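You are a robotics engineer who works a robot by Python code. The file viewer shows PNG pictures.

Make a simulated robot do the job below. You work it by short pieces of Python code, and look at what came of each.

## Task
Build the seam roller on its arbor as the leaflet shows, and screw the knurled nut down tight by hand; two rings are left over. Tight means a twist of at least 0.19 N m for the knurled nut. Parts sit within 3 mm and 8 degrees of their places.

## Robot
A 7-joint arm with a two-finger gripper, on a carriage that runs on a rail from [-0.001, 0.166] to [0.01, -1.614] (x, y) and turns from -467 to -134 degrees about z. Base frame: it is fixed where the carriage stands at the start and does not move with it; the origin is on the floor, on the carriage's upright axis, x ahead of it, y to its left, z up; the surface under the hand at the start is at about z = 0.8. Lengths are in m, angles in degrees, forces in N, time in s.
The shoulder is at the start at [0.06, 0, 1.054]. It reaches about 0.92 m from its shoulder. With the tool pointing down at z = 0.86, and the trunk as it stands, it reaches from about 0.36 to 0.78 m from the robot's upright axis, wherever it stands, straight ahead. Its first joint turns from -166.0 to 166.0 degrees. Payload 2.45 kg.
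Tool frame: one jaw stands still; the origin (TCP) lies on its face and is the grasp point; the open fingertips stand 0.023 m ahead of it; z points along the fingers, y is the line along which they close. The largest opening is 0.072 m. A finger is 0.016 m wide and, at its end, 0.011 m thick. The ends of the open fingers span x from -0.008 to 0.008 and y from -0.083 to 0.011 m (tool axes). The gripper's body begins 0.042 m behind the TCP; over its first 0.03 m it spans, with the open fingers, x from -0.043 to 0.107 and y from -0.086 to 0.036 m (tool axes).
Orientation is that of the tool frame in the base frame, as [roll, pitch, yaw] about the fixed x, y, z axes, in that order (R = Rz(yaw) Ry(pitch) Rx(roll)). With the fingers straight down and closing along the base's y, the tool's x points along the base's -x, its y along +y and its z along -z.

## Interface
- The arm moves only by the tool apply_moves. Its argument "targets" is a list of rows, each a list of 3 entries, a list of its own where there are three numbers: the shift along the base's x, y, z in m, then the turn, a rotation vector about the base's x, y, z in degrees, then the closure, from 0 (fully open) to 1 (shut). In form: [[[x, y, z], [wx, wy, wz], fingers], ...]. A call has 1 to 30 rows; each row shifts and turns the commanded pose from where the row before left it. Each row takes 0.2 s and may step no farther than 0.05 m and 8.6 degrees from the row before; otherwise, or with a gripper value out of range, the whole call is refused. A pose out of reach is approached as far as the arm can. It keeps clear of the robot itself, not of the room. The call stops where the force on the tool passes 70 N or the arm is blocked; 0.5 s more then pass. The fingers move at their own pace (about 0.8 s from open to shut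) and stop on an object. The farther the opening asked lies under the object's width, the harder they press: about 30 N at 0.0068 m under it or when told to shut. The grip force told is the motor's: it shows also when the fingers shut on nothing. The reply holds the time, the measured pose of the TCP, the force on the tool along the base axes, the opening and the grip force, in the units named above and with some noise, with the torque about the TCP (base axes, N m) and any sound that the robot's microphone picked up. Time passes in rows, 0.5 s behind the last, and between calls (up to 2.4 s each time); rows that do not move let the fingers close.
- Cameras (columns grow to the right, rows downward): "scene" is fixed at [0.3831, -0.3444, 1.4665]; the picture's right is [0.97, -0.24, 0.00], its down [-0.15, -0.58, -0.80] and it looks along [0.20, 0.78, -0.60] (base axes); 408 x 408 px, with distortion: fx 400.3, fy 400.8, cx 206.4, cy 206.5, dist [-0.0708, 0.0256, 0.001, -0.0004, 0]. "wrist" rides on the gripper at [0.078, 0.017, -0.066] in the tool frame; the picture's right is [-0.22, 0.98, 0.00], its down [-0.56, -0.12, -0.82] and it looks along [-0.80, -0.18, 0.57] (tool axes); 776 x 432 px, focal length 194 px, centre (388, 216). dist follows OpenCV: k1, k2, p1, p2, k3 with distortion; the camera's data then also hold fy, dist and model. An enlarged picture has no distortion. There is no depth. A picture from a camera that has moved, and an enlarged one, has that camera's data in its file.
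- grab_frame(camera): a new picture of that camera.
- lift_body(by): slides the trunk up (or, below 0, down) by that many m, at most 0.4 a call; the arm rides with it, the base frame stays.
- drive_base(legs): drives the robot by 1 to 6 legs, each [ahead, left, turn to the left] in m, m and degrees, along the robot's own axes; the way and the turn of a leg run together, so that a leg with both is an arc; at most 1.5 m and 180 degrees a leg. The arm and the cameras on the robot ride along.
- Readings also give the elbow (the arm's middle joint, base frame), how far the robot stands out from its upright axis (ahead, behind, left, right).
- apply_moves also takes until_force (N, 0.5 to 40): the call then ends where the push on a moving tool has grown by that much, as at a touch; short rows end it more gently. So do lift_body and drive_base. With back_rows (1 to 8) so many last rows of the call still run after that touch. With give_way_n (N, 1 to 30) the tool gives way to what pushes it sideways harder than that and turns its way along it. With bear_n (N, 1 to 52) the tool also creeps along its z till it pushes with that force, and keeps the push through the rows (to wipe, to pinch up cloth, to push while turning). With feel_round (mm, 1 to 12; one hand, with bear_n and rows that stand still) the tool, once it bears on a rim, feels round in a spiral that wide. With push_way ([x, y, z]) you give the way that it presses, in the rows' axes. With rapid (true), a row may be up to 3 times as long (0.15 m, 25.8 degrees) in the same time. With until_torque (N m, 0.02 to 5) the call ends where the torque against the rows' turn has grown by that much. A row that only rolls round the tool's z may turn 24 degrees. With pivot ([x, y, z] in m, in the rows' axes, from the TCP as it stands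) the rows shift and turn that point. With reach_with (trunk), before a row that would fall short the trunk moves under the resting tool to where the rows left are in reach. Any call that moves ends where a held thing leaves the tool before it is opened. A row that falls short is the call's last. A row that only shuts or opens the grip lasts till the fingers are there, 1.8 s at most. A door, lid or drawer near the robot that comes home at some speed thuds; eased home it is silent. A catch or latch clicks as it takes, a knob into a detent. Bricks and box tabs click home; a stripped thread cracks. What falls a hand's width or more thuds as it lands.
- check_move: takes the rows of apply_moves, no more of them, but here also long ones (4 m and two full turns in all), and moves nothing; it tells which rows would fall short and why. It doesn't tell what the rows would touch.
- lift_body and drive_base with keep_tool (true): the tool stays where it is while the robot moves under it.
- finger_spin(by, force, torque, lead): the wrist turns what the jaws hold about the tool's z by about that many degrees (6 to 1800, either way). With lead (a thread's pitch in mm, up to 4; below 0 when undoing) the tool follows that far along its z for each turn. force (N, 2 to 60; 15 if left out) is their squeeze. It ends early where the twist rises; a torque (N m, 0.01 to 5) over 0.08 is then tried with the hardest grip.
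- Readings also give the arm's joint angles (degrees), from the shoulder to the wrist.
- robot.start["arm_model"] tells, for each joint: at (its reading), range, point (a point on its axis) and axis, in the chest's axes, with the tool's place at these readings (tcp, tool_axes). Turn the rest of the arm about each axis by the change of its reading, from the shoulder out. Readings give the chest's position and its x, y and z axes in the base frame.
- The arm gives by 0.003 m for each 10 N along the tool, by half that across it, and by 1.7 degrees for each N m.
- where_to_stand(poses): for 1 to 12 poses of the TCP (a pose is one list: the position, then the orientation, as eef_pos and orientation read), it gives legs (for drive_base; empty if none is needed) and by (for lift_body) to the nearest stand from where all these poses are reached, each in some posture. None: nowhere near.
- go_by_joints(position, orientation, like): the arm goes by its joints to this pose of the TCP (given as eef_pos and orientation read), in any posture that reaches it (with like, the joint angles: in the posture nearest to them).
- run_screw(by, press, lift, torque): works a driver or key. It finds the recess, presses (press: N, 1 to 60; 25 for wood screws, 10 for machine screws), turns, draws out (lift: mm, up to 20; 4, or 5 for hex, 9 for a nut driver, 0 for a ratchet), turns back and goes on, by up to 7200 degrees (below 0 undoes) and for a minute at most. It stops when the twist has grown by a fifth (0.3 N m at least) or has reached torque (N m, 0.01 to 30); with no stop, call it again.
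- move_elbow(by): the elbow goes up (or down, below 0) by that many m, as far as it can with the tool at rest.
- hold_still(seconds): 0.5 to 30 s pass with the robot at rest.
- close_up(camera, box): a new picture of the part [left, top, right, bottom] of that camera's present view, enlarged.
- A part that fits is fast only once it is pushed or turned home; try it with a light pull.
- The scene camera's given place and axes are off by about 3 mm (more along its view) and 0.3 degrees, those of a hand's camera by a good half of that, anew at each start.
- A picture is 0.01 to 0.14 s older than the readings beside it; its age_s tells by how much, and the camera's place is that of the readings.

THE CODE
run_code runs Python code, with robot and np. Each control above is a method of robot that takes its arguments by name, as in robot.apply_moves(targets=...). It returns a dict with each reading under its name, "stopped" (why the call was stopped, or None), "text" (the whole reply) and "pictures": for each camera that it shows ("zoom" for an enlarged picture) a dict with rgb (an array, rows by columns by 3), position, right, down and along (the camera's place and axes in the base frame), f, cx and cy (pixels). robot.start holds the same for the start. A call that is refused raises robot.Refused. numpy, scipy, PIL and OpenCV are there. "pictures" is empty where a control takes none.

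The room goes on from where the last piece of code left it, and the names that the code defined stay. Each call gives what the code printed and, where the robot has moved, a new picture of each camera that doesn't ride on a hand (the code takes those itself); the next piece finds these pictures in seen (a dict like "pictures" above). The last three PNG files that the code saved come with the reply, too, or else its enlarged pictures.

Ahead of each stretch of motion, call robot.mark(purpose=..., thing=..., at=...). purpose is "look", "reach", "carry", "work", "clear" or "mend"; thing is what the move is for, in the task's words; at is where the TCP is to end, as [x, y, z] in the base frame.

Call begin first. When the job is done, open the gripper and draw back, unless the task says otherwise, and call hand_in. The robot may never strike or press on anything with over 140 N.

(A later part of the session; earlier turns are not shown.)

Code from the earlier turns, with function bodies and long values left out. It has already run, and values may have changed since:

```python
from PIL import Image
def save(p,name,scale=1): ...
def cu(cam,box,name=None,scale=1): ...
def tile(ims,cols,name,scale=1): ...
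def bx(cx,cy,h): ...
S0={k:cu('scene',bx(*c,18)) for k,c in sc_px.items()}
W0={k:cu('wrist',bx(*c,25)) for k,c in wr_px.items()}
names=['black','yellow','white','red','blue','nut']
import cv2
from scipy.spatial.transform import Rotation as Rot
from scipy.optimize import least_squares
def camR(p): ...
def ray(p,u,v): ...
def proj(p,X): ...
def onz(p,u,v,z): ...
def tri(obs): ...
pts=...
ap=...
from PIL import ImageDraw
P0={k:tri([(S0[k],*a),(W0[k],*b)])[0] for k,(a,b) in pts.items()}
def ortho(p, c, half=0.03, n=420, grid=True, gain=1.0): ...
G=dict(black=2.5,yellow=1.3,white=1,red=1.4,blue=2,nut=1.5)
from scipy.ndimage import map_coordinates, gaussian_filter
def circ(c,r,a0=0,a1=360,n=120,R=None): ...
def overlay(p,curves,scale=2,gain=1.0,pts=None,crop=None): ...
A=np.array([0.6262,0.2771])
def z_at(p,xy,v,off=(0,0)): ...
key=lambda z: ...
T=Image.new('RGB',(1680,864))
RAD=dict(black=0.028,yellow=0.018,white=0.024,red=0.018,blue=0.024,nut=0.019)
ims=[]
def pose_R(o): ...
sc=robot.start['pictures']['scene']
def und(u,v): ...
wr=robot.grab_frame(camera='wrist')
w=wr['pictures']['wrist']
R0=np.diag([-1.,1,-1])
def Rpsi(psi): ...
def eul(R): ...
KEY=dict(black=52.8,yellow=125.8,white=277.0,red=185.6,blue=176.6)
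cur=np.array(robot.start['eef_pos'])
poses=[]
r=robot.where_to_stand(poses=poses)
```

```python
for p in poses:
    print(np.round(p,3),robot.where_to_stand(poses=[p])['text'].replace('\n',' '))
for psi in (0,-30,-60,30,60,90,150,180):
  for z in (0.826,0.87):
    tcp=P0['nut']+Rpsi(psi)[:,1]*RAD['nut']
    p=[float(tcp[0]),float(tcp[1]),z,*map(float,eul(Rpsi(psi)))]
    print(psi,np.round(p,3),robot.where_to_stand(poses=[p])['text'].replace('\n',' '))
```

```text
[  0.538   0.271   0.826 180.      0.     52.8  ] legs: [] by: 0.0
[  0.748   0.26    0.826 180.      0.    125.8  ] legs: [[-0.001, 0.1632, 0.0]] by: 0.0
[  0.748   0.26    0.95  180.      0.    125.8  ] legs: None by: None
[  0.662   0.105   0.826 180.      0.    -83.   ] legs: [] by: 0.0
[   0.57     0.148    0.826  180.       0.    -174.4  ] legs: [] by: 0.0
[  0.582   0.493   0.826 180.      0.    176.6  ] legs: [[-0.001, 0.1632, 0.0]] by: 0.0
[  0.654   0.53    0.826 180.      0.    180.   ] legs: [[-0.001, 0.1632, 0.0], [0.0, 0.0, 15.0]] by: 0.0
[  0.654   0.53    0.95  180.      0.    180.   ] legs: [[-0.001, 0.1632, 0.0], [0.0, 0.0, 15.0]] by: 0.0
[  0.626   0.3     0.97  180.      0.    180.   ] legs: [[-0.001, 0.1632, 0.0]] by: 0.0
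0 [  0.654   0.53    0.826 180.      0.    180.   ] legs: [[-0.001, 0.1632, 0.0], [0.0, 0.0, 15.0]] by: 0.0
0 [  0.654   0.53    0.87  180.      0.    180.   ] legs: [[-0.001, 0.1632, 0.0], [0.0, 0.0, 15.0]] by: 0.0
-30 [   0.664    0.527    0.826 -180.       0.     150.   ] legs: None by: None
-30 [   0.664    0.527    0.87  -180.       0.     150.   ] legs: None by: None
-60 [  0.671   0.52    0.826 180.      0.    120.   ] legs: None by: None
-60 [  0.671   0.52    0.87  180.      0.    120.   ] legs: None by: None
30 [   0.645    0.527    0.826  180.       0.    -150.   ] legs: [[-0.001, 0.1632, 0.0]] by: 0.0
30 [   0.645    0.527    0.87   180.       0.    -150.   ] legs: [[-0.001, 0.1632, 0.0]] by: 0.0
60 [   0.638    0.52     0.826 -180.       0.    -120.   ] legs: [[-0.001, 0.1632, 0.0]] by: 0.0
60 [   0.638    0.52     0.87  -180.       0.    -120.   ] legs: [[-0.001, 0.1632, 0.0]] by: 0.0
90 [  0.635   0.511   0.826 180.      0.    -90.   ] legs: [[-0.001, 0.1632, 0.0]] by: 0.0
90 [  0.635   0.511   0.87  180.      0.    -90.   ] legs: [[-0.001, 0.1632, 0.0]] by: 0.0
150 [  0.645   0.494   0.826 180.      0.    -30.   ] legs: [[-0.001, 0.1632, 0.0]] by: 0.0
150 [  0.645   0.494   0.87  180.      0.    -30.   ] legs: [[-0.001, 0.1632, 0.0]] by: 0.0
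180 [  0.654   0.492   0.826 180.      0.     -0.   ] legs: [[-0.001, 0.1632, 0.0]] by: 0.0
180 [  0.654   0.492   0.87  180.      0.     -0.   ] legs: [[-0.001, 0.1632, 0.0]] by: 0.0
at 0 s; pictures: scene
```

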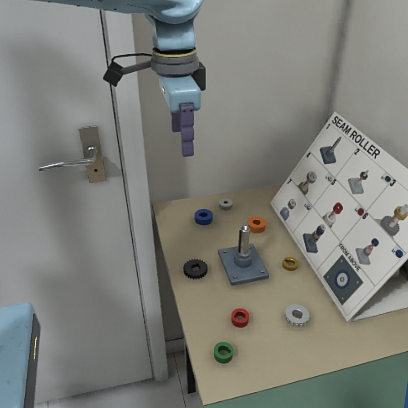

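```python
robot.mark(purpose='reach',thing='black gear',at=[0.538,0.271,0.828])
st=robot.drive_base(legs=[[-0.001,0.16,0.0]],keep_tool=True); print(st['text'])
print(st['eef_pos'],st['orientation'],st['pictures'].keys())
for i in range(4):
    g=robot.grab_frame(camera='wrist'); w=g['pictures']['wrist']; print(g['taken'],w['position'],w['along'],w['right'],w['f'],w['cx'],w['cy'])
```

```text
time_s: 4.0
eef_pos: [0.4826, 0.2296, 1.2026]
orientation: [180.0, -0.1, 179.9]
force: [0.4, 0.7, 1.1]
moment: [0.02, 0.01, 0.01]
opening: 0.0718
finger_force: 0.1
joint angles: [-26.8, 10.6, -20.0, 97.6, -21.3, 86.1, -19.0]
elbow: [0.1635, 0.1917, 1.4466]
trunk travel left (down, up): [-0.537, 0.053]
robot x, y, heading: [-0.0037, 0.1571, 0.1]
stands out: [0.539, 0.228, 0.229, 1.981]
chest position: [-0.0004, 0.156, 1.0541]
chest axes: [[1.0, 0.0, 0.0], [0.0, 1.0, 0.0001], [0.0, -0.0001, 1.0]]
[0.4826, 0.2296, 1.2026] [180.0, -0.1, 179.9] dict_keys([])
 [0.4047 0.2472 1.2692] [ 0.8014 -0.1773 -0.5712] [0.2163 0.9763 0.0003] 193.5 388.0 216.0
 [0.4047 0.2472 1.2692] [ 0.8014 -0.1773 -0.5712] [0.2163 0.9763 0.0003] 193.5 388.0 216.0
 [0.4047 0.2472 1.2692] [ 0.8014 -0.1773 -0.5712] [0.2163 0.9763 0.0003] 193.5 388.0 216.0
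 [0.4047 0.2472 1.2692] [ 0.8014 -0.1773 -0.5712] [0.2163 0.9763 0.0003] 193.5 388.0 216.0
at 4 s; pictures: scene
```

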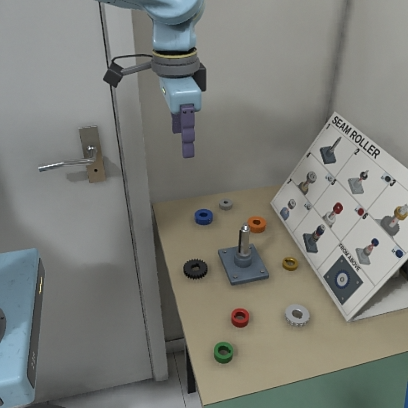

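```python
from scipy.interpolate import PchipInterpolator
LOG=[]
def pos(): return np.array(st['eef_pos'],float)
def rot(): return pose_R(st['orientation'])
def psi_now():
    x=rot()[:,0]; return (np.degrees(np.arctan2(x[1],x[0]))-180+180)%360-180
def clos(opening): return float(np.clip(1-opening/0.072,0,1))
GR=0.0
def brief(r):
    print('t',r['time_s'],'pos',r['eef_pos'],'ori',r['orientation'],'F',r['force'],'M',r['moment'],'open',r['opening'],'ff',r['finger_force'],'stopped',r['stopped'])
    known=('time_s','eef_pos','orientation','force','moment','opening','finger_force','elbow','trunk','robot x','stands','chest')
    for l in r['text'].split('\n'):
        if not l.startswith(known): print('   ',l)
def run(rows,**kw):
    global st,GR
    rows=[[[float(a) for a in r[0]],[float(a) for a in r[1]],float(r[2])] for r in rows]
    st=robot.apply_moves(targets=rows,**kw); GR=rows[-1][2]; LOG.append(st); brief(st); return st
def plan(way,psi,g=None,vmax=0.04,wmax=8.0,rot_span=(0,1),g_span=(0,0.7),nmin=3,Rt=None):
    P=np.array([pos()]+[np.asarray(w,float) for w in way])
    d=np.r_[0,np.cumsum(np.linalg.norm(np.diff(P,axis=0),axis=1)+1e-9)]; f=PchipInterpolator(d/d[-1],P)
    rv=Rot.from_matrix((Rpsi(psi) if Rt is None else Rt)@rot().T).as_rotvec(degrees=True)
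    g=GR if g is None else g
    for n in range(nmin,31):
        v=np.minimum(np.minimum(np.arange(1,n+1),np.arange(n,0,-1))/3.0,1); s=np.r_[0,np.cumsum(v)]/v.sum()
        X=f(s); a=np.clip((s-rot_span[0])/(rot_span[1]-rot_span[0]),0,1); b=np.clip((s-g_span[0])/(g_span[1]-g_span[0]),0,1)
        dX=np.diff(X,axis=0); da=np.diff(a)
        if np.linalg.norm(dX,axis=1).max()<=vmax and da.max()*np.linalg.norm(rv)<=wmax: break
    else: raise Exception('too long')
    return [[list(map(float,dX[i])),list(map(float,rv*da[i])),float(GR+(g-GR)*b[i+1])] for i in range(n)]
def wzoom(X,half_m,name=None,scale=1):
    w=robot.grab_frame(camera='wrist')['pictures']['wrist']
    uv=proj(w,circ(X,half_m)); lo=np.maximum(uv.min(0),0); hi=np.minimum(uv.max(0),[775,431])
    return cu('wrist',[float(lo[0]),float(lo[1]),float(hi[0]),float(hi[1])],name,scale)
W1={k:wzoom(P0[k],RAD[k]+0.012) for k in names}; W1['arbor']=wzoom([*A,0.85],0.06)
psi=KEY['black']-180
tcp=P0['black']+Rpsi(psi)[:,1]*(0.028+0.002); tcp[2]=0.862
rows=plan([[tcp[0]-0.008,tcp[1]-0.004,0.98],tcp],psi,0.0,rot_span=(0,0.8))
print(len(rows),robot.check_move(targets=rows)['text'])
robot.mark(purpose='reach',thing='black gear',at=[float(tcp[0]),float(tcp[1]),0.828])
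run(rows)
w=robot.grab_frame(camera='wrist')['pictures']['wrist']; save(w,'a.png',1.5)
zb=wzoom(P0['black'],0.034,'b.png',1.5)
ortho(zb,P0['black'],half=0.035,n=841,gain=2.0).save('c.png')
```

```text
22 every row is in reach
t 8.6 pos [0.5409, 0.27, 0.862] ori [180.0, 0.2, 53.0] F [0.4, 0.7, -1.0] M [-0.02, -0.01, 0.03] open 0.0718 ff 0.1 stopped None
    joint angles: [-36.5, 49.9, -33.0, 108.0, 33.8, 41.9, 91.3]
    joints allow a turn about the tool's z of: [160.0, -350.0]
at 9 s; pictures: scene, a.png, b.png, c.png
```

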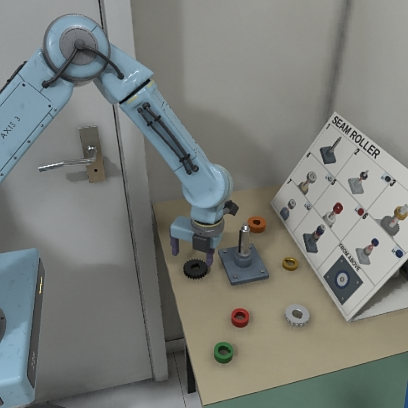

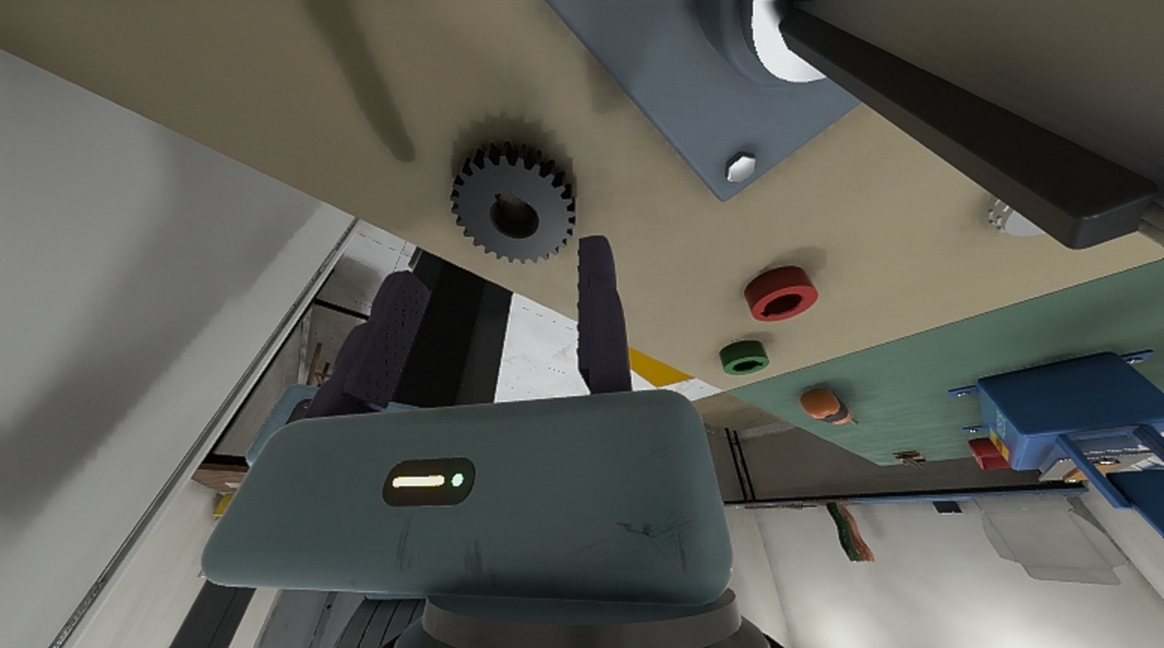

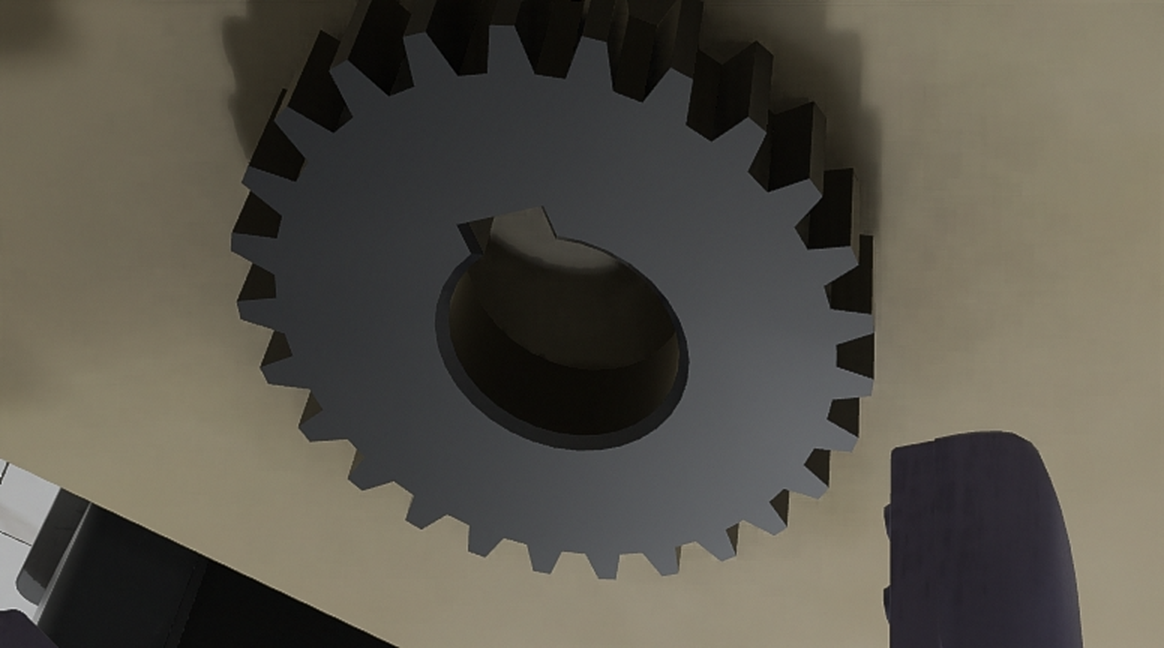

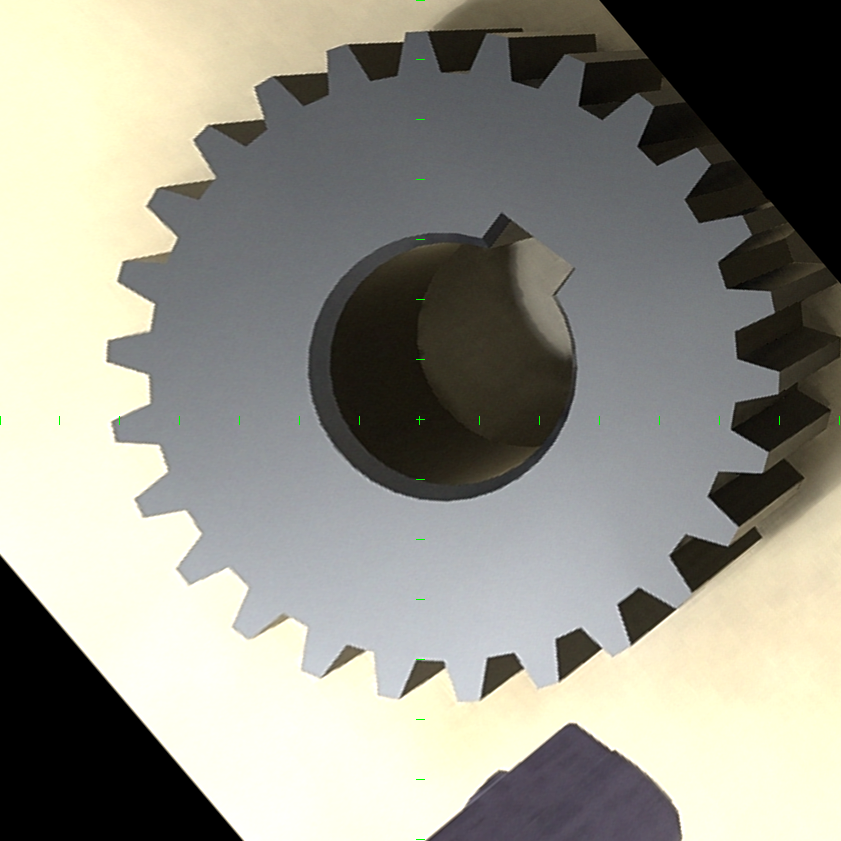

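```python
def edges(p,c,r,band=0.0015,a0=0,a1=360,n=180,R=None,sig=1.0):
    img=gaussian_filter(np.sqrt(p['rgb'].astype(float)+4),(sig,sig,0))
    ds=np.linspace(-band,band,61); a=np.radians(np.linspace(a0,a1,n,endpoint=False))
    U=np.stack([np.cos(a),np.sin(a),0*a],-1)
    if R is not None: U=U@R.T
    X=np.asarray(c)+U[:,None,:]*(r+ds)[None,:,None]; uv=proj(p,X)
    H,W=img.shape[:2]; ok=((uv[...,0]>1)&(uv[...,0]<W-2)&(uv[...,1]>1)&(uv[...,1]<H-2)).all(1)
    pr=np.stack([map_coordinates(img[...,k],[uv[...,1],uv[...,0]],order=3,mode='nearest') for k in range(3)],-1)
    g=np.linalg.norm(np.gradient(pr,axis=1),axis=-1); j=g.argmax(1); ok&=(j>1)&(j<59)
    return uv[np.arange(n),j][ok]
def back(p,uv,z):
    uv=np.atleast_2d(uv); d=np.c_[(uv[:,0]-p['cx'])/p['f'],(uv[:,1]-p['cy'])/p['f'],np.ones(len(uv))]@camR(p)
    return p['position']+d*((z-p['position'][2])/d[:,2])[:,None]
def fitcirc(p,c,r,bands=(0.004,0.0012,0.0005),arcs=((0,360),),tol=0.0002,rtol=0.04):
    c=np.array(c,float); r0=r; rng=np.random.default_rng(0)
    for b in bands:
        uv=np.vstack([edges(p,c,r,b,a0,a1,n=int((a1-a0)/1.5)) for a0,a1 in arcs]); Q=back(p,uv,c[2])[:,:2]
        best=None
        for it in range(1500):
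            q=Q[rng.choice(len(Q),3,replace=False)]
            try: s=np.linalg.solve(np.c_[2*q,np.ones(3)],(q**2).sum(1))
            except Exception: continue
            rr=np.sqrt(max(s[2]+s[0]**2+s[1]**2,0))
            if abs(rr/r0-1)>rtol: continue
            inl=abs(np.linalg.norm(Q-s[:2],axis=1)-rr)<tol
            if best is None or inl.sum()>best.sum(): best=inl
        q=Q[best]; s=np.linalg.lstsq(np.c_[2*q,np.ones(len(q))],(q**2).sum(1),rcond=None)[0]
        c[:2]=s[:2]; r=np.sqrt(s[2]+s[0]**2+s[1]**2)
    return c,r,uv[best],float(np.std(np.linalg.norm(q-c[:2],axis=1)))
FR=dict(RAD); FR['black']=0.0111; FR['nut']=0.0187
OBS=[]
W2={'black':zb,'red':wzoom(P0['red'],0.035)}; st2=st
for tag,D in (('S0',S0),('W0',W0),('W1',W1),('W2',W2)):
    for k in names:
        if k not in D: continue
        c0=P0[k]+(np.array([0.0019,0.0044,0]) if tag=='W2' else 0)
        c,r,uv,sd=fitcirc(D[k],c0,FR[k]); OBS.append((tag,k,D[k],c,r,uv))
        print(tag,k,(c-P0[k])*1000,round(r*1000,2),len(uv),round(sd*1000,3))
zf1=cu('wrist',[370,145,425,185]); zf2=cu('wrist',[225,170,300,280]); zf3=cu('wrist',[370,145,430,270])
save(zf1,'a.png',1.5); save(zf2,'b.png',2); save(zf3,'c.png',2)
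```

```text
S0 black [0.6959 0.7696 0.    ] 11.08 187 0.086
S0 yellow [0.2324 0.3916 0.    ] 17.78 234 0.047
S0 white [0.8024 0.7942 0.    ] 23.8 233 0.052
S0 red [0.8637 0.6319 0.    ] 17.81 237 0.039
S0 blue [0.5458 0.7754 0.    ] 23.91 215 0.062
S0 nut [-0.2123  0.0499  0.    ] 18.64 166 0.122
W0 black [ 0.0549 -0.4575  0.    ] 10.78 181 0.098
W0 yellow [-0.063   0.1924  0.    ] 17.9 239 0.05
W0 white [ 0.0567 -0.2592  0.    ] 23.96 225 0.052
W0 red [-0.2197 -0.4681  0.    ] 17.97 233 0.042
W0 blue [ 0.4961 -0.5772  0.    ] 24.12 215 0.074
W0 nut [ 0.3005 -0.0065  0.    ] 18.76 146 0.123
W1 black [1.0216 0.794  0.    ] 10.7 183 0.1
W1 yellow [1.1126 2.274  0.    ] 17.9 240 0.055
W1 white [1.5925 1.9319 0.    ] 23.94 224 0.059
W1 red [1.311  1.4685 0.    ] 17.95 237 0.043
W1 blue [1.0598 0.6111 0.    ] 24.08 206 0.064
W1 nut [0.7386 1.1261 0.    ] 18.78 128 0.111
W2 black [1.8175 4.4464 0.    ] 11.16 220 0.078
W2 red [2.9212 7.1511 0.    ] 17.6 232 0.07
at 9 s; pictures: a.png, b.png, c.png
```

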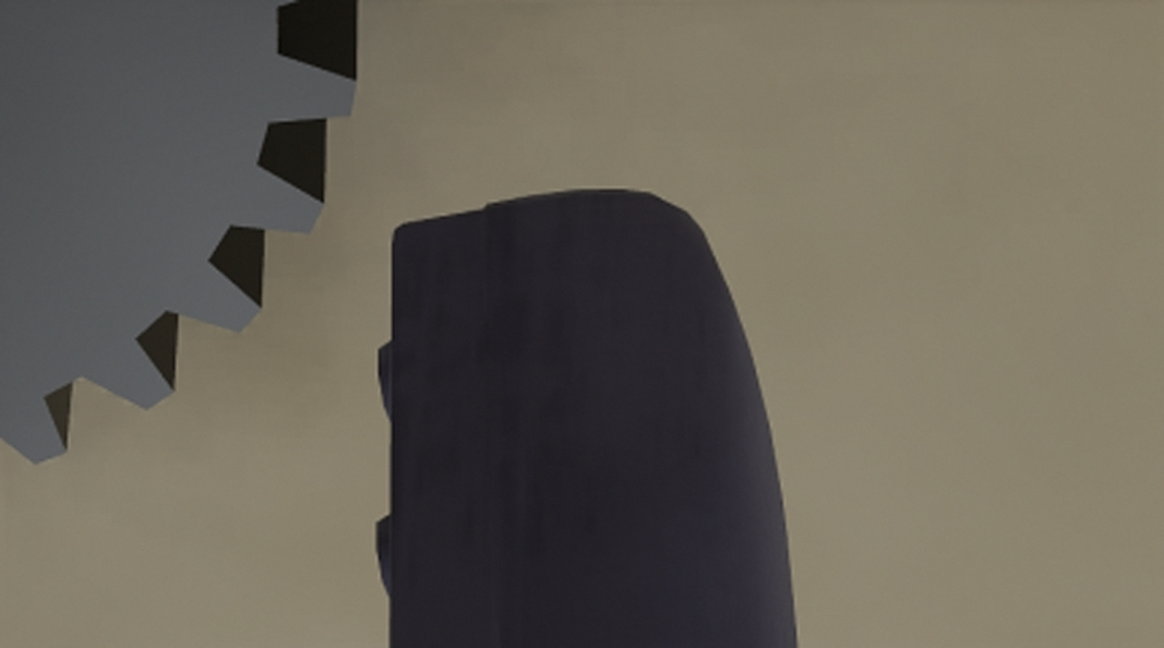

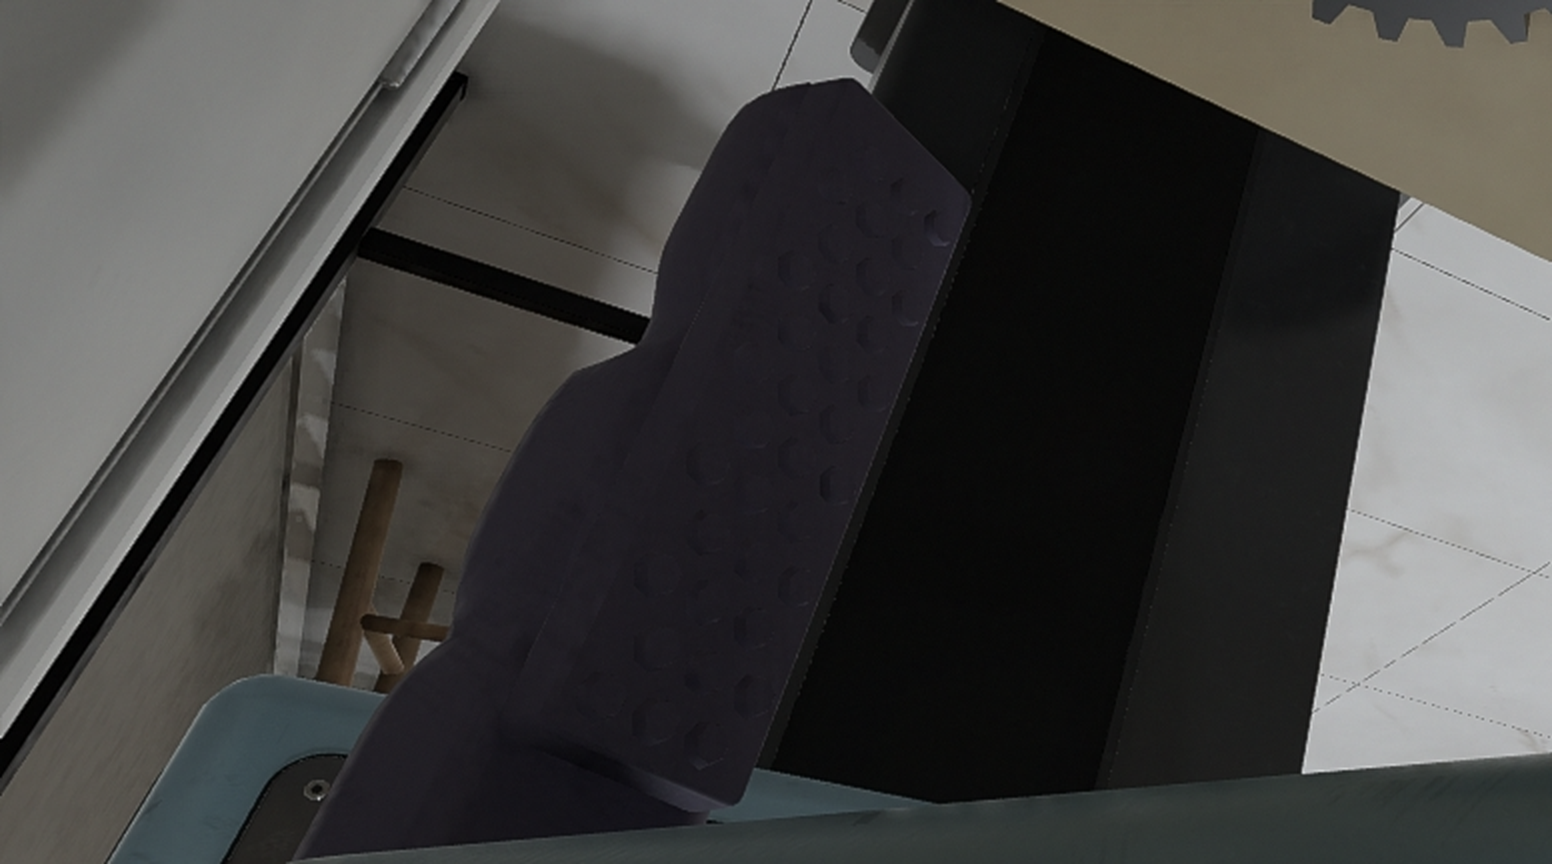

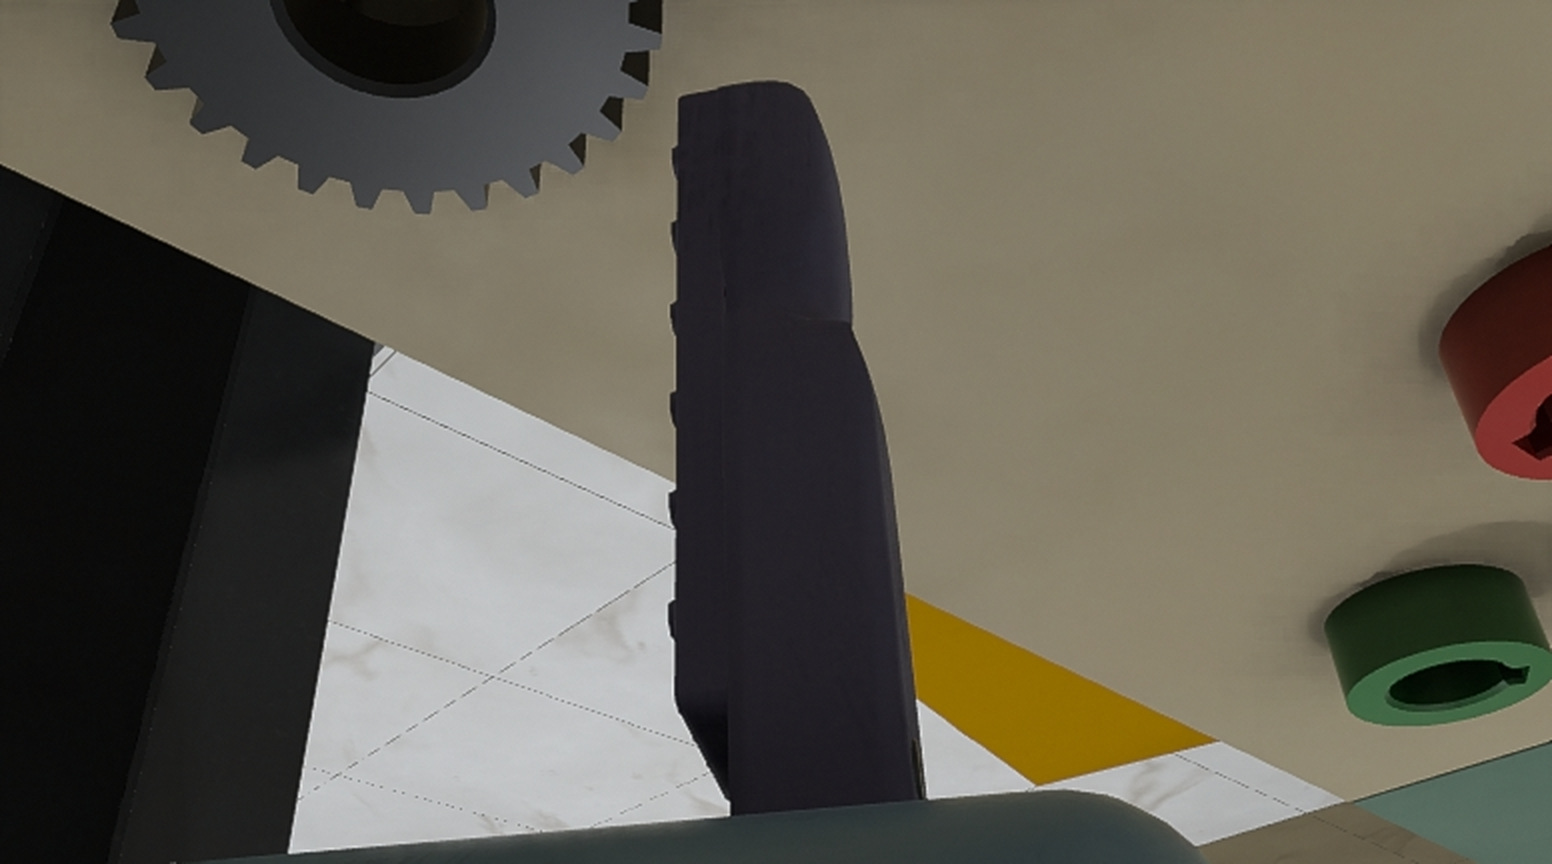

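```python
def intool(p,s):
    R=pose_R(s['orientation']); t=np.array(s['eef_pos']); q=dict(p)
    q['position']=R.T@(p['position']-t)
    for k in('right','down','along'): q[k]=R.T@p[k]
    return q
for p,s in ((W0['black'],robot.start),(zb,st2),(zf1,st2),(W1['black'],dict(eef_pos=[0.4826,0.2296,1.2026],orientation=[180,-0.1,179.9]))):
    q=intool(p,s); print(q['position'],q['right'],q['down'],q['along'])
def onplane(p,u,v,ax,val):
    o,d=ray(p,u,v); return o+d*(val-o[ax])/d[ax]
q1,q2,q3=[intool(z,st2) for z in(zf1,zf2,zf3)]
print('fixed tip near corner',onplane(q1,392/1.5,226/1.5,0,0.008),onplane(q1,392/1.5,226/1.5,2,0.023))
print('fixed pad root',onplane(q3,675/2,708/2,0,0.008))
print('mov tip near',onplane(q2,853/2,76/2,1,-0.0718),'far',onplane(q2,973/2,196/2,1,-0.0718),'root far',onplane(q2,741/2,810/2,1,-0.0718))
print('mov tip near',onplane(q2,853/2,76/2,2,0.023),'far',onplane(q2,973/2,196/2,2,0.023))
zs=cu('scene',bx(196,250,34),'a.png',2)
R=rot(); t=pos()
def rect(y): return (np.array([[0.008,y,-0.02],[0.008,y,0.023],[-0.008,y,0.023],[-0.008,y,-0.02]])@R.T+t)
overlay(zs,[rect(0),rect(-0.0718)],scale=2.5,gain=1.5).save('a.png')
```

```text
[ 0.0773  0.017  -0.0667] [-0.2171  0.9762 -0.0004] [-0.5578 -0.1243 -0.8206] [-0.8011 -0.1779  0.5715]
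[ 0.0777  0.0164 -0.0667] [-0.2183  0.9759  0.0009] [-0.5585 -0.1242 -0.8202] [-0.8003 -0.1795  0.572 ]
[ 0.0777  0.0164 -0.0667] [-0.2183  0.9759  0.0009] [-0.5585 -0.1242 -0.8202] [-0.8003 -0.1795  0.572 ]
[ 0.078   0.0175 -0.0665] [-0.2146  0.9767 -0.0007] [-0.5564 -0.1227 -0.8218] [-0.8027 -0.1759  0.5698]
fixed tip near corner [ 0.008  -0.0006  0.023 ] [ 0.008  -0.0006  0.023 ]
fixed pad root [ 0.008  -0.0003 -0.0322]
mov tip near [ 0.0104 -0.0718  0.0198] far [-0.0044 -0.0718  0.02  ] root far [-0.0051 -0.0718 -0.0333]
mov tip near [ 0.0079 -0.075   0.023 ] far [-0.0072 -0.0749  0.023 ]
at 9 s; pictures: a.png
```

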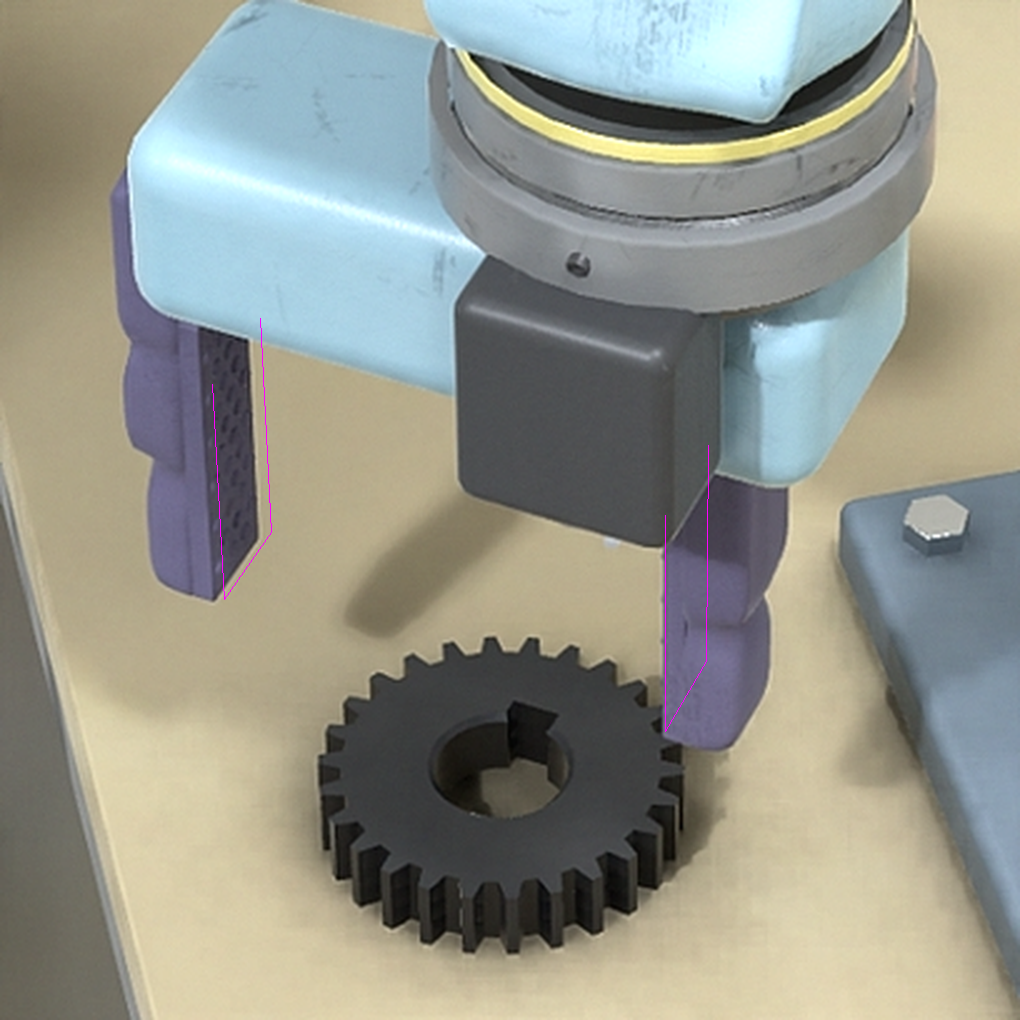

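```python
qs=[intool(p,s) for p,s in ((W0['black'],robot.start),(zb,st2),(W1['black'],dict(eef_pos=[0.4826,0.2296,1.2026],orientation=[180,-0.1,179.9])))]
CT=np.mean([q['position'] for q in qs],0); CR=camR({k:np.mean([q[k] for q in qs],0) for k in('right','down','along')})
print(CT,CR)
def toolpose(p):
    R=camR(p).T@CR; return p['position']-R@CT,R
def adj(p,e):
    M=camR(p); q=dict(p); q['position']=p['position']+M.T@e[:3]
    M2=Rot.from_rotvec(e[3:6]).as_matrix().T@M
    q['right'],q['down'],q['along']=M2; return q
def tcam(p,e):
    q=dict(p); q['position']=CT; q['right'],q['down'],q['along']=CR; return adj(q,e)
# gear tooth tips in close view
def gear_tips(p,c,ang):
    uv=np.vstack([edges(p,c,0.028,0.0008,ang+i*360/26-1,ang+i*360/26+1.5,n=4) for i in range(26)])
    Q=back(p,uv,c[2])[:,:2]; rr=np.linalg.norm(Q-c[:2],axis=1); ok=abs(rr-np.median(rr))<0.0002
    return uv[ok],np.median(rr)
CIR=[(tag,k,'black_in' if k=='black' else k,p,uv[::3]) for tag,k,p,c,r,uv in OBS if not(k=='black' and tag!='W2')]
for tag,k,p,c,r,uv in OBS:
    if k=='black':
        uv,rr=gear_tips(p,c,52.8); print(tag,len(uv),rr); CIR.append((tag,k,k,p,uv))
PTS=[]
for k,(a,b) in ap.items():
    if k=='keytop': continue
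    PTS+=[('S0',k,S0['arbor'],((a[0]+.5)/2-.5,(a[1]+.5)/2-.5)),('W0',k,W0['arbor'],((b[0]+.5)/2-.5-408+172,(b[1]+.5)/2-.5))]
zb2=wzoom([0.594,0.236,0.818],0.02,'a.png')
HT=dict(black=0.011,yellow=0.010,white=0.012,red=0.016,blue=0.018,nut=0.013)
def bundle(verbose=True):
    tags=sorted({c[0] for c in CIR+PTS if c[0][0]=='W'}); objs=sorted({c[1] for c in CIR+PTS}); rn=sorted({c[2] for c in CIR})
    def un(x):
        x=x*1e-3; i=12; T={t:x[i+6*j:i+6*j+6] for j,t in enumerate(tags)}; i+=6*len(tags)
        O={o:INIT[o]+x[i+3*j:i+3*j+3] for j,o in enumerate(objs)}; i+=3*len(objs)
        return x[:6],x[6:12],T,O,{r:RP[r][0]+x[i+j] for j,r in enumerate(rn)},0.8+x[-1]
    def res(x):
        he,se,T,O,Rr,zt=un(x); out=[he/[.0015,.0015,.003,.003,.003,.003],se/[.003,.003,.005,.005,.005,.005]]
        cam=lambda tag,p: adj(p,se) if tag[0]=='S' else adj(p,he+T[tag])
        for t in tags: out.append(T[t]/[.0004,.0004,.0004,.0015,.0015,.0015])
        for r in rn: out.append([(Rr[r]-RP[r][0])/RP[r][1]])
        for k in HT: out.append([(O[k][2]-zt-HT[k])/0.0005])
        for tag,k,r,p,uv in CIR:
            Q=back(cam(tag,p),uv,O[k][2]); out.append((np.linalg.norm(Q-O[k],axis=1)-Rr[r])/0.00005/np.sqrt(len(uv)))
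        for tag,k,p,uv in PTS:
            o,d=ray(cam(tag,p),*uv); out.append(np.cross(O[k]-o,d)/0.0002)
        o,d=ray(tcam(zf1,he),392/1.5,226/1.5); out.append(np.cross(np.array([.0078,0,.023])-o,d)/0.0004)
        t,R=toolpose(zb); o,d=ray(adj(zs,se),663/2.5,738/2.5); out.append(np.cross(t+R@np.array([-.0078,0,.023])-o,d)/0.0007)
        return np.concatenate(out)
    s=least_squares(res,np.zeros(13+6*len(tags)+3*len(objs)+len(rn)))
    he,se,T,O,Rr,zt=un(s.x); sd=np.sqrt(np.diag(np.linalg.inv(s.jac.T@s.jac)))
    if verbose:
        print('cost',s.cost,'he',he*1e3,'sd',sd[:6]); print('se',se*1e3,'table',zt,sd[-1])
        for t in T: print(t,T[t]*1e3)
        for o in O: print(o,O[o])
        print({r:round(v*1e3,2) for r,v in Rr.items()})
    return he,se,O,Rr,zt
INIT=dict(P0)
for k,(a,b) in ap.items(): INIT[k]=tri([(S0['arbor'],a[0]/2,a[1]/2),(W0['arbor'],b[0]/2-408+172,b[1]/2)])[0]
RP=dict(black=(.028,.0001),black_in=(.0111,.001),yellow=(.018,.0001),white=(.024,.0001),red=(.018,.0001),blue=(.024,.0001),nut=(.0187,.001))
HE,SE,O,Rr,ZT=bundle()
```

```text
[ 0.0777  0.0169 -0.0666] [[-0.2166  0.9763 -0.0001]
 [-0.5576 -0.1238 -0.8209]
 [-0.8014 -0.1778  0.5711]]
S0 82 0.027786666666666262
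W0 24 0.027973333333333374
W1 22 0.02802666666666675
W2 90 0.0280266666666667
cost 41.50715295275604 he [ 0.2285 -0.3464  0.7767 -1.9475  3.277   1.4594] sd [0.3648 0.4609 0.5961 1.4249 1.9883 1.5653]
se [ 0.6686  1.1221 -3.7225  3.3149 -0.268  -1.1396] table 0.8001292563328785 0.7174934469454046
W0 [ 0.7251 -0.6537  0.455  -0.9017  2.1202 -0.0703]
W1 [-0.1998  0.4289 -0.664   1.4269 -0.8347  0.6988]
W2 [ 0.261   0.2921  0.2556 -1.1679  0.7196  0.0832]
b1 [0.5957 0.3219 0.8178]
b2 [0.5962 0.2378 0.8184]
b3 [0.6604 0.2385 0.8176]
b4 [0.6599 0.3223 0.8175]
black [0.5177 0.2909 0.8119]
blue [0.5812 0.4705 0.8177]
nut [0.6553 0.5136 0.8137]
red [0.5743 0.133  0.8158]
top [0.6281 0.28   0.926 ]
white [0.6893 0.1111 0.8118]
yellow [0.7363 0.2537 0.8099]
{'black': np.float64(28.0), 'black_in': np.float64(11.15), 'blue': np.float64(24.02), 'nut': np.float64(18.78), 'red': np.float64(17.98), 'white': np.float64(24.03), 'yellow': np.float64(17.98)}
at 9 s; pictures: a.png
```

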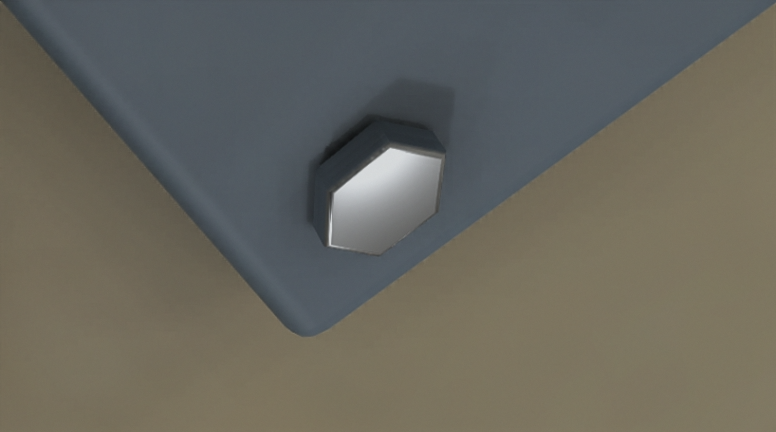

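```python
PTS.append(('W2','b2',zb2,(386,200)))
HT.update(black=0.012,nut=0.014)
base_f={id(c[3]):c[3]['f'] for c in CIR}
HE,SE,O,Rr,ZT=bundle()
def tool_view(p,e=None):
    # camera in a frame: origin TCP, axes as base at psi=0
    q=tcam(p,HE if e is None else e)
    for k in('position','right','down','along'): q[k]=R0@q[k]
    return q
def fit3(p,uv,r,c0):
    s=least_squares(lambda c:(np.linalg.norm(back(p,uv,c[2])-c,axis=1)-r)*1000,c0,x_scale=0.001,loss='soft_l1',f_scale=0.1); return s.x,np.std(s.fun)
uv=[c for c in CIR if c[0]=='W2' and c[2]=='black'][0][4]
print(fit3(tool_view(zb),uv,0.028,[0,-0.03,-0.05]),fit3(tool_view(zb,np.zeros(6)),uv,0.028,[0,-0.03,-0.05]))
print(toolpose(zb)[0],eul(toolpose(zb)[1]),pos())
```

```text
cost 40.062525566276285 he [ 0.2292 -0.3071  0.9396 -1.4565  3.1286  1.5445] sd [0.3628 0.4588 0.5945 1.3985 1.9846 1.5629]
se [ 0.9952  1.3567 -3.743   3.5084 -0.5578 -0.3975] table 0.7996821512026346 0.7138973241597055
W0 [ 0.7405 -0.6421  0.4537 -0.9049  2.0593  0.0956]
W1 [-0.2069  0.4447 -0.6561  1.4399 -0.867   0.8853]
W2 [ 0.2411  0.2938  0.2598 -1.099   0.7559 -0.2536]
b1 [0.5957 0.3219 0.8177]
b2 [0.5964 0.238  0.8178]
b3 [0.6604 0.2385 0.8174]
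b4 [0.6599 0.3223 0.8173]
black [0.5176 0.2909 0.8119]
blue [0.5812 0.4704 0.8177]
nut [0.6553 0.5135 0.8137]
red [0.5742 0.133  0.8157]
top [0.6281 0.28   0.9258]
white [0.6892 0.1111 0.8115]
yellow [0.7363 0.2537 0.8096]
{'black': np.float64(28.0), 'black_in': np.float64(11.15), 'blue': np.float64(24.02), 'nut': np.float64(18.78), 'red': np.float64(17.98), 'white': np.float64(24.03), 'yellow': np.float64(17.98)}
(array([-0.0031, -0.0307, -0.0505]), np.float64(0.04937627178436583)) (array([-0.0041, -0.0313, -0.0497]), np.float64(0.06410063952695357))
[0.5404 0.2705 0.862 ] [-179.9637    0.1229   52.9018] [0.5409 0.27   0.862 ]
at 9 s; pictures: none, as the robot has not moved
```

```python
R=rot(); tgt=pos()+R[:,0]*0.0031-R[:,1]*0.0016; tgt[2]=0.8262
robot.mark(purpose='reach',thing='black gear',at=[float(a) for a in tgt])
rows=plan([tgt],-127.2,clos(0.064),vmax=0.012,nmin=5)
rows.append([[0,0,0],[0,0,0],1.0])
run(rows)
def held(k,ztop_rel,name='b.png',gain=None):
    # pictures of the held ring in the tool-aligned frame
    c=np.array([0,-RAD[k],ztop_rel]); w=robot.grab_frame(camera='wrist')['pictures']['wrist']
    uv=proj(tool_view(w),np.vstack([circ(c,RAD[k]+0.004),circ(c-[0,0,HT[k]],RAD[k]+0.004)])); lo=uv.min(0); hi=uv.max(0)
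    z=cu('wrist',[float(lo[0]),float(lo[1]),float(hi[0]),float(hi[1])],name,1.5)
    ortho(tool_view(z),c,half=0.035,n=841,gain=float(G[k])*0.8 if gain is None else gain).save('c.png'); return z
zh=held('black',0.8117-pos()[2])
```

```text
t 10.9 pos [0.5397, 0.2736, 0.8266] ori [-179.8, 0.0, 52.9] F [0.2, 0.2, 1.2] M [0.01, 0.02, -0.02] open 0.0539 ff 29.8 stopped None
    joint angles: [-34.8, 53.5, -29.8, 107.5, 38.5, 37.8, 90.1]
    joints allow a turn about the tool's z of: [120.0, -350.0]
at 11 s; pictures: scene, b.png, c.png
```

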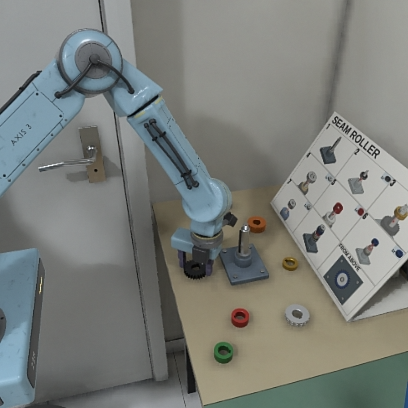

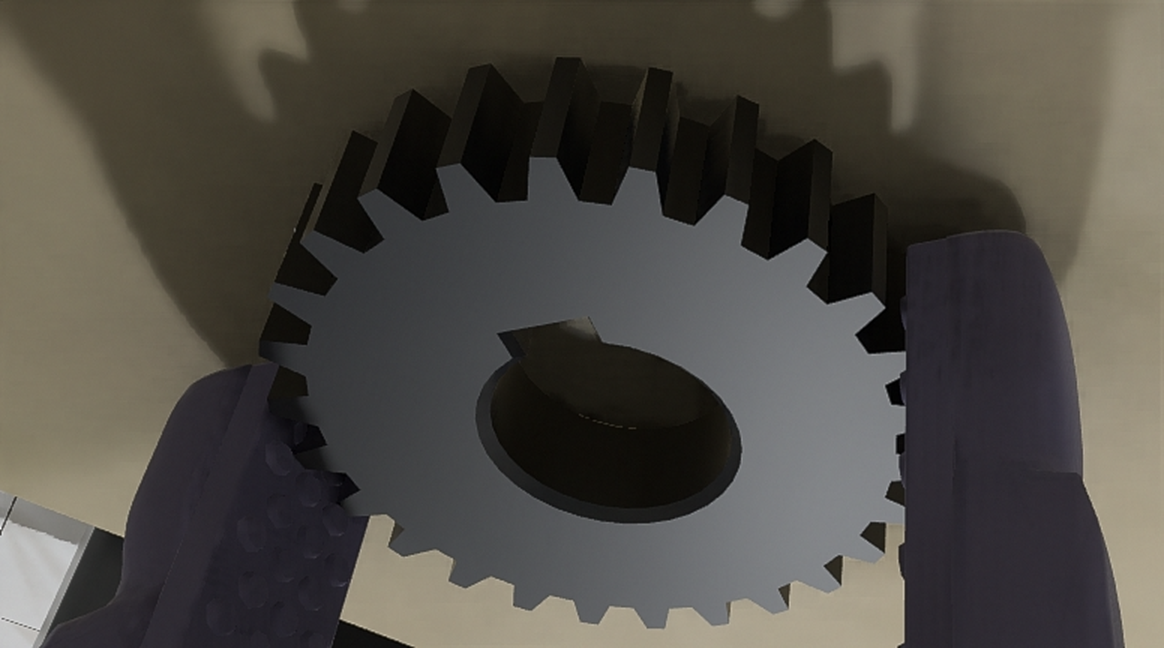

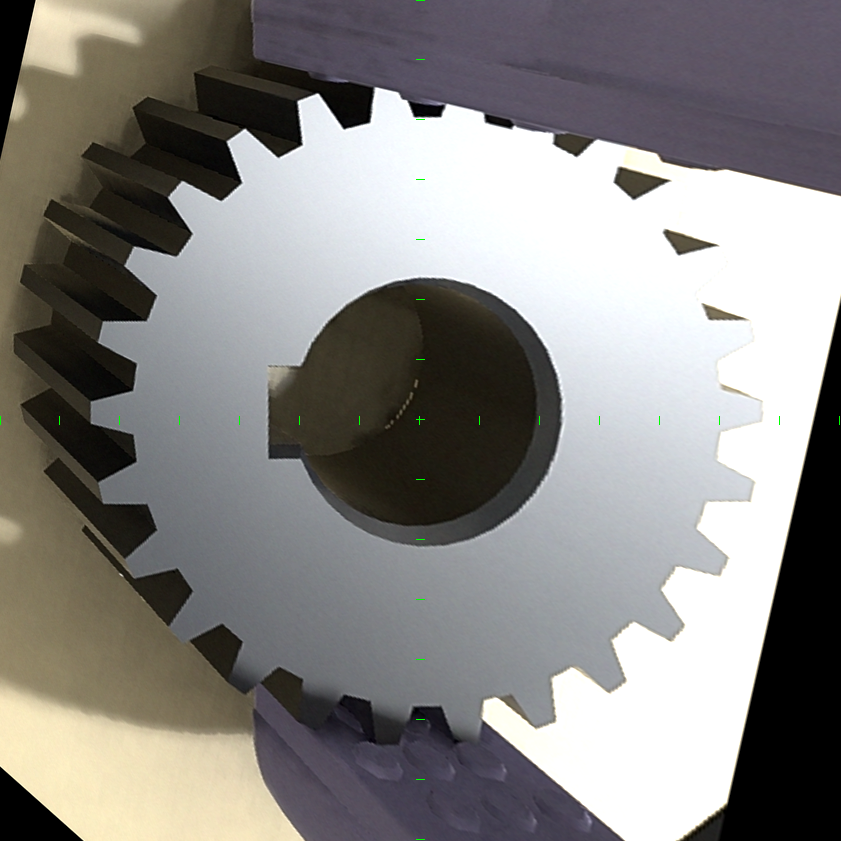

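```python
A=np.array([0.6281,0.2801])
off=np.array([0.00055,-0.0273]); tgt=np.array([*(A-off),0.963])
p0=pos()
rows=plan([[p0[0],p0[1],0.87],[p0[0]+0.008,p0[1]+0.004,0.935],[p0[0]+0.04,p0[1]+0.016,0.972],[tgt[0]-0.015,tgt[1]-0.006,0.973],tgt],0,1.0,rot_span=(0.1,0.95))
print(len(rows),robot.check_move(targets=rows)['text'])
robot.mark(purpose='carry',thing='black gear',at=[float(tgt[0]),float(tgt[1]),0.887])
run(rows)
w=robot.grab_frame(camera='wrist')['pictures']['wrist']
zh=held('black',-0.0149)
za=wzoom([*A,0.855],0.04,'b.png',1.5)
zs1=cu('scene',bx(245,228,30),'a.png',2)
```

```text
21 every row is in reach
t 13.8 pos [0.5571, 0.2832, 0.9545] ori [180.0, -0.2, 128.9] F [0.1, -0.8, -0.2] M [-0.01, 0.01, 0.0] open 0.0245 ff 0.3 stopped stopped in row 13: the held thing left the tool; the commanded pose is now the measured one
    joint angles: [-26.6, 37.9, -17.6, 102.5, 3.5, 49.0, 38.5]
    joints allow a turn about the tool's z of: [240.0, -260.0]
    heard: thud
    stopped in row 13: the held thing left the tool; the commanded pose is now the measured one
at 14 s; pictures: scene, c.png, b.png, a.png
```

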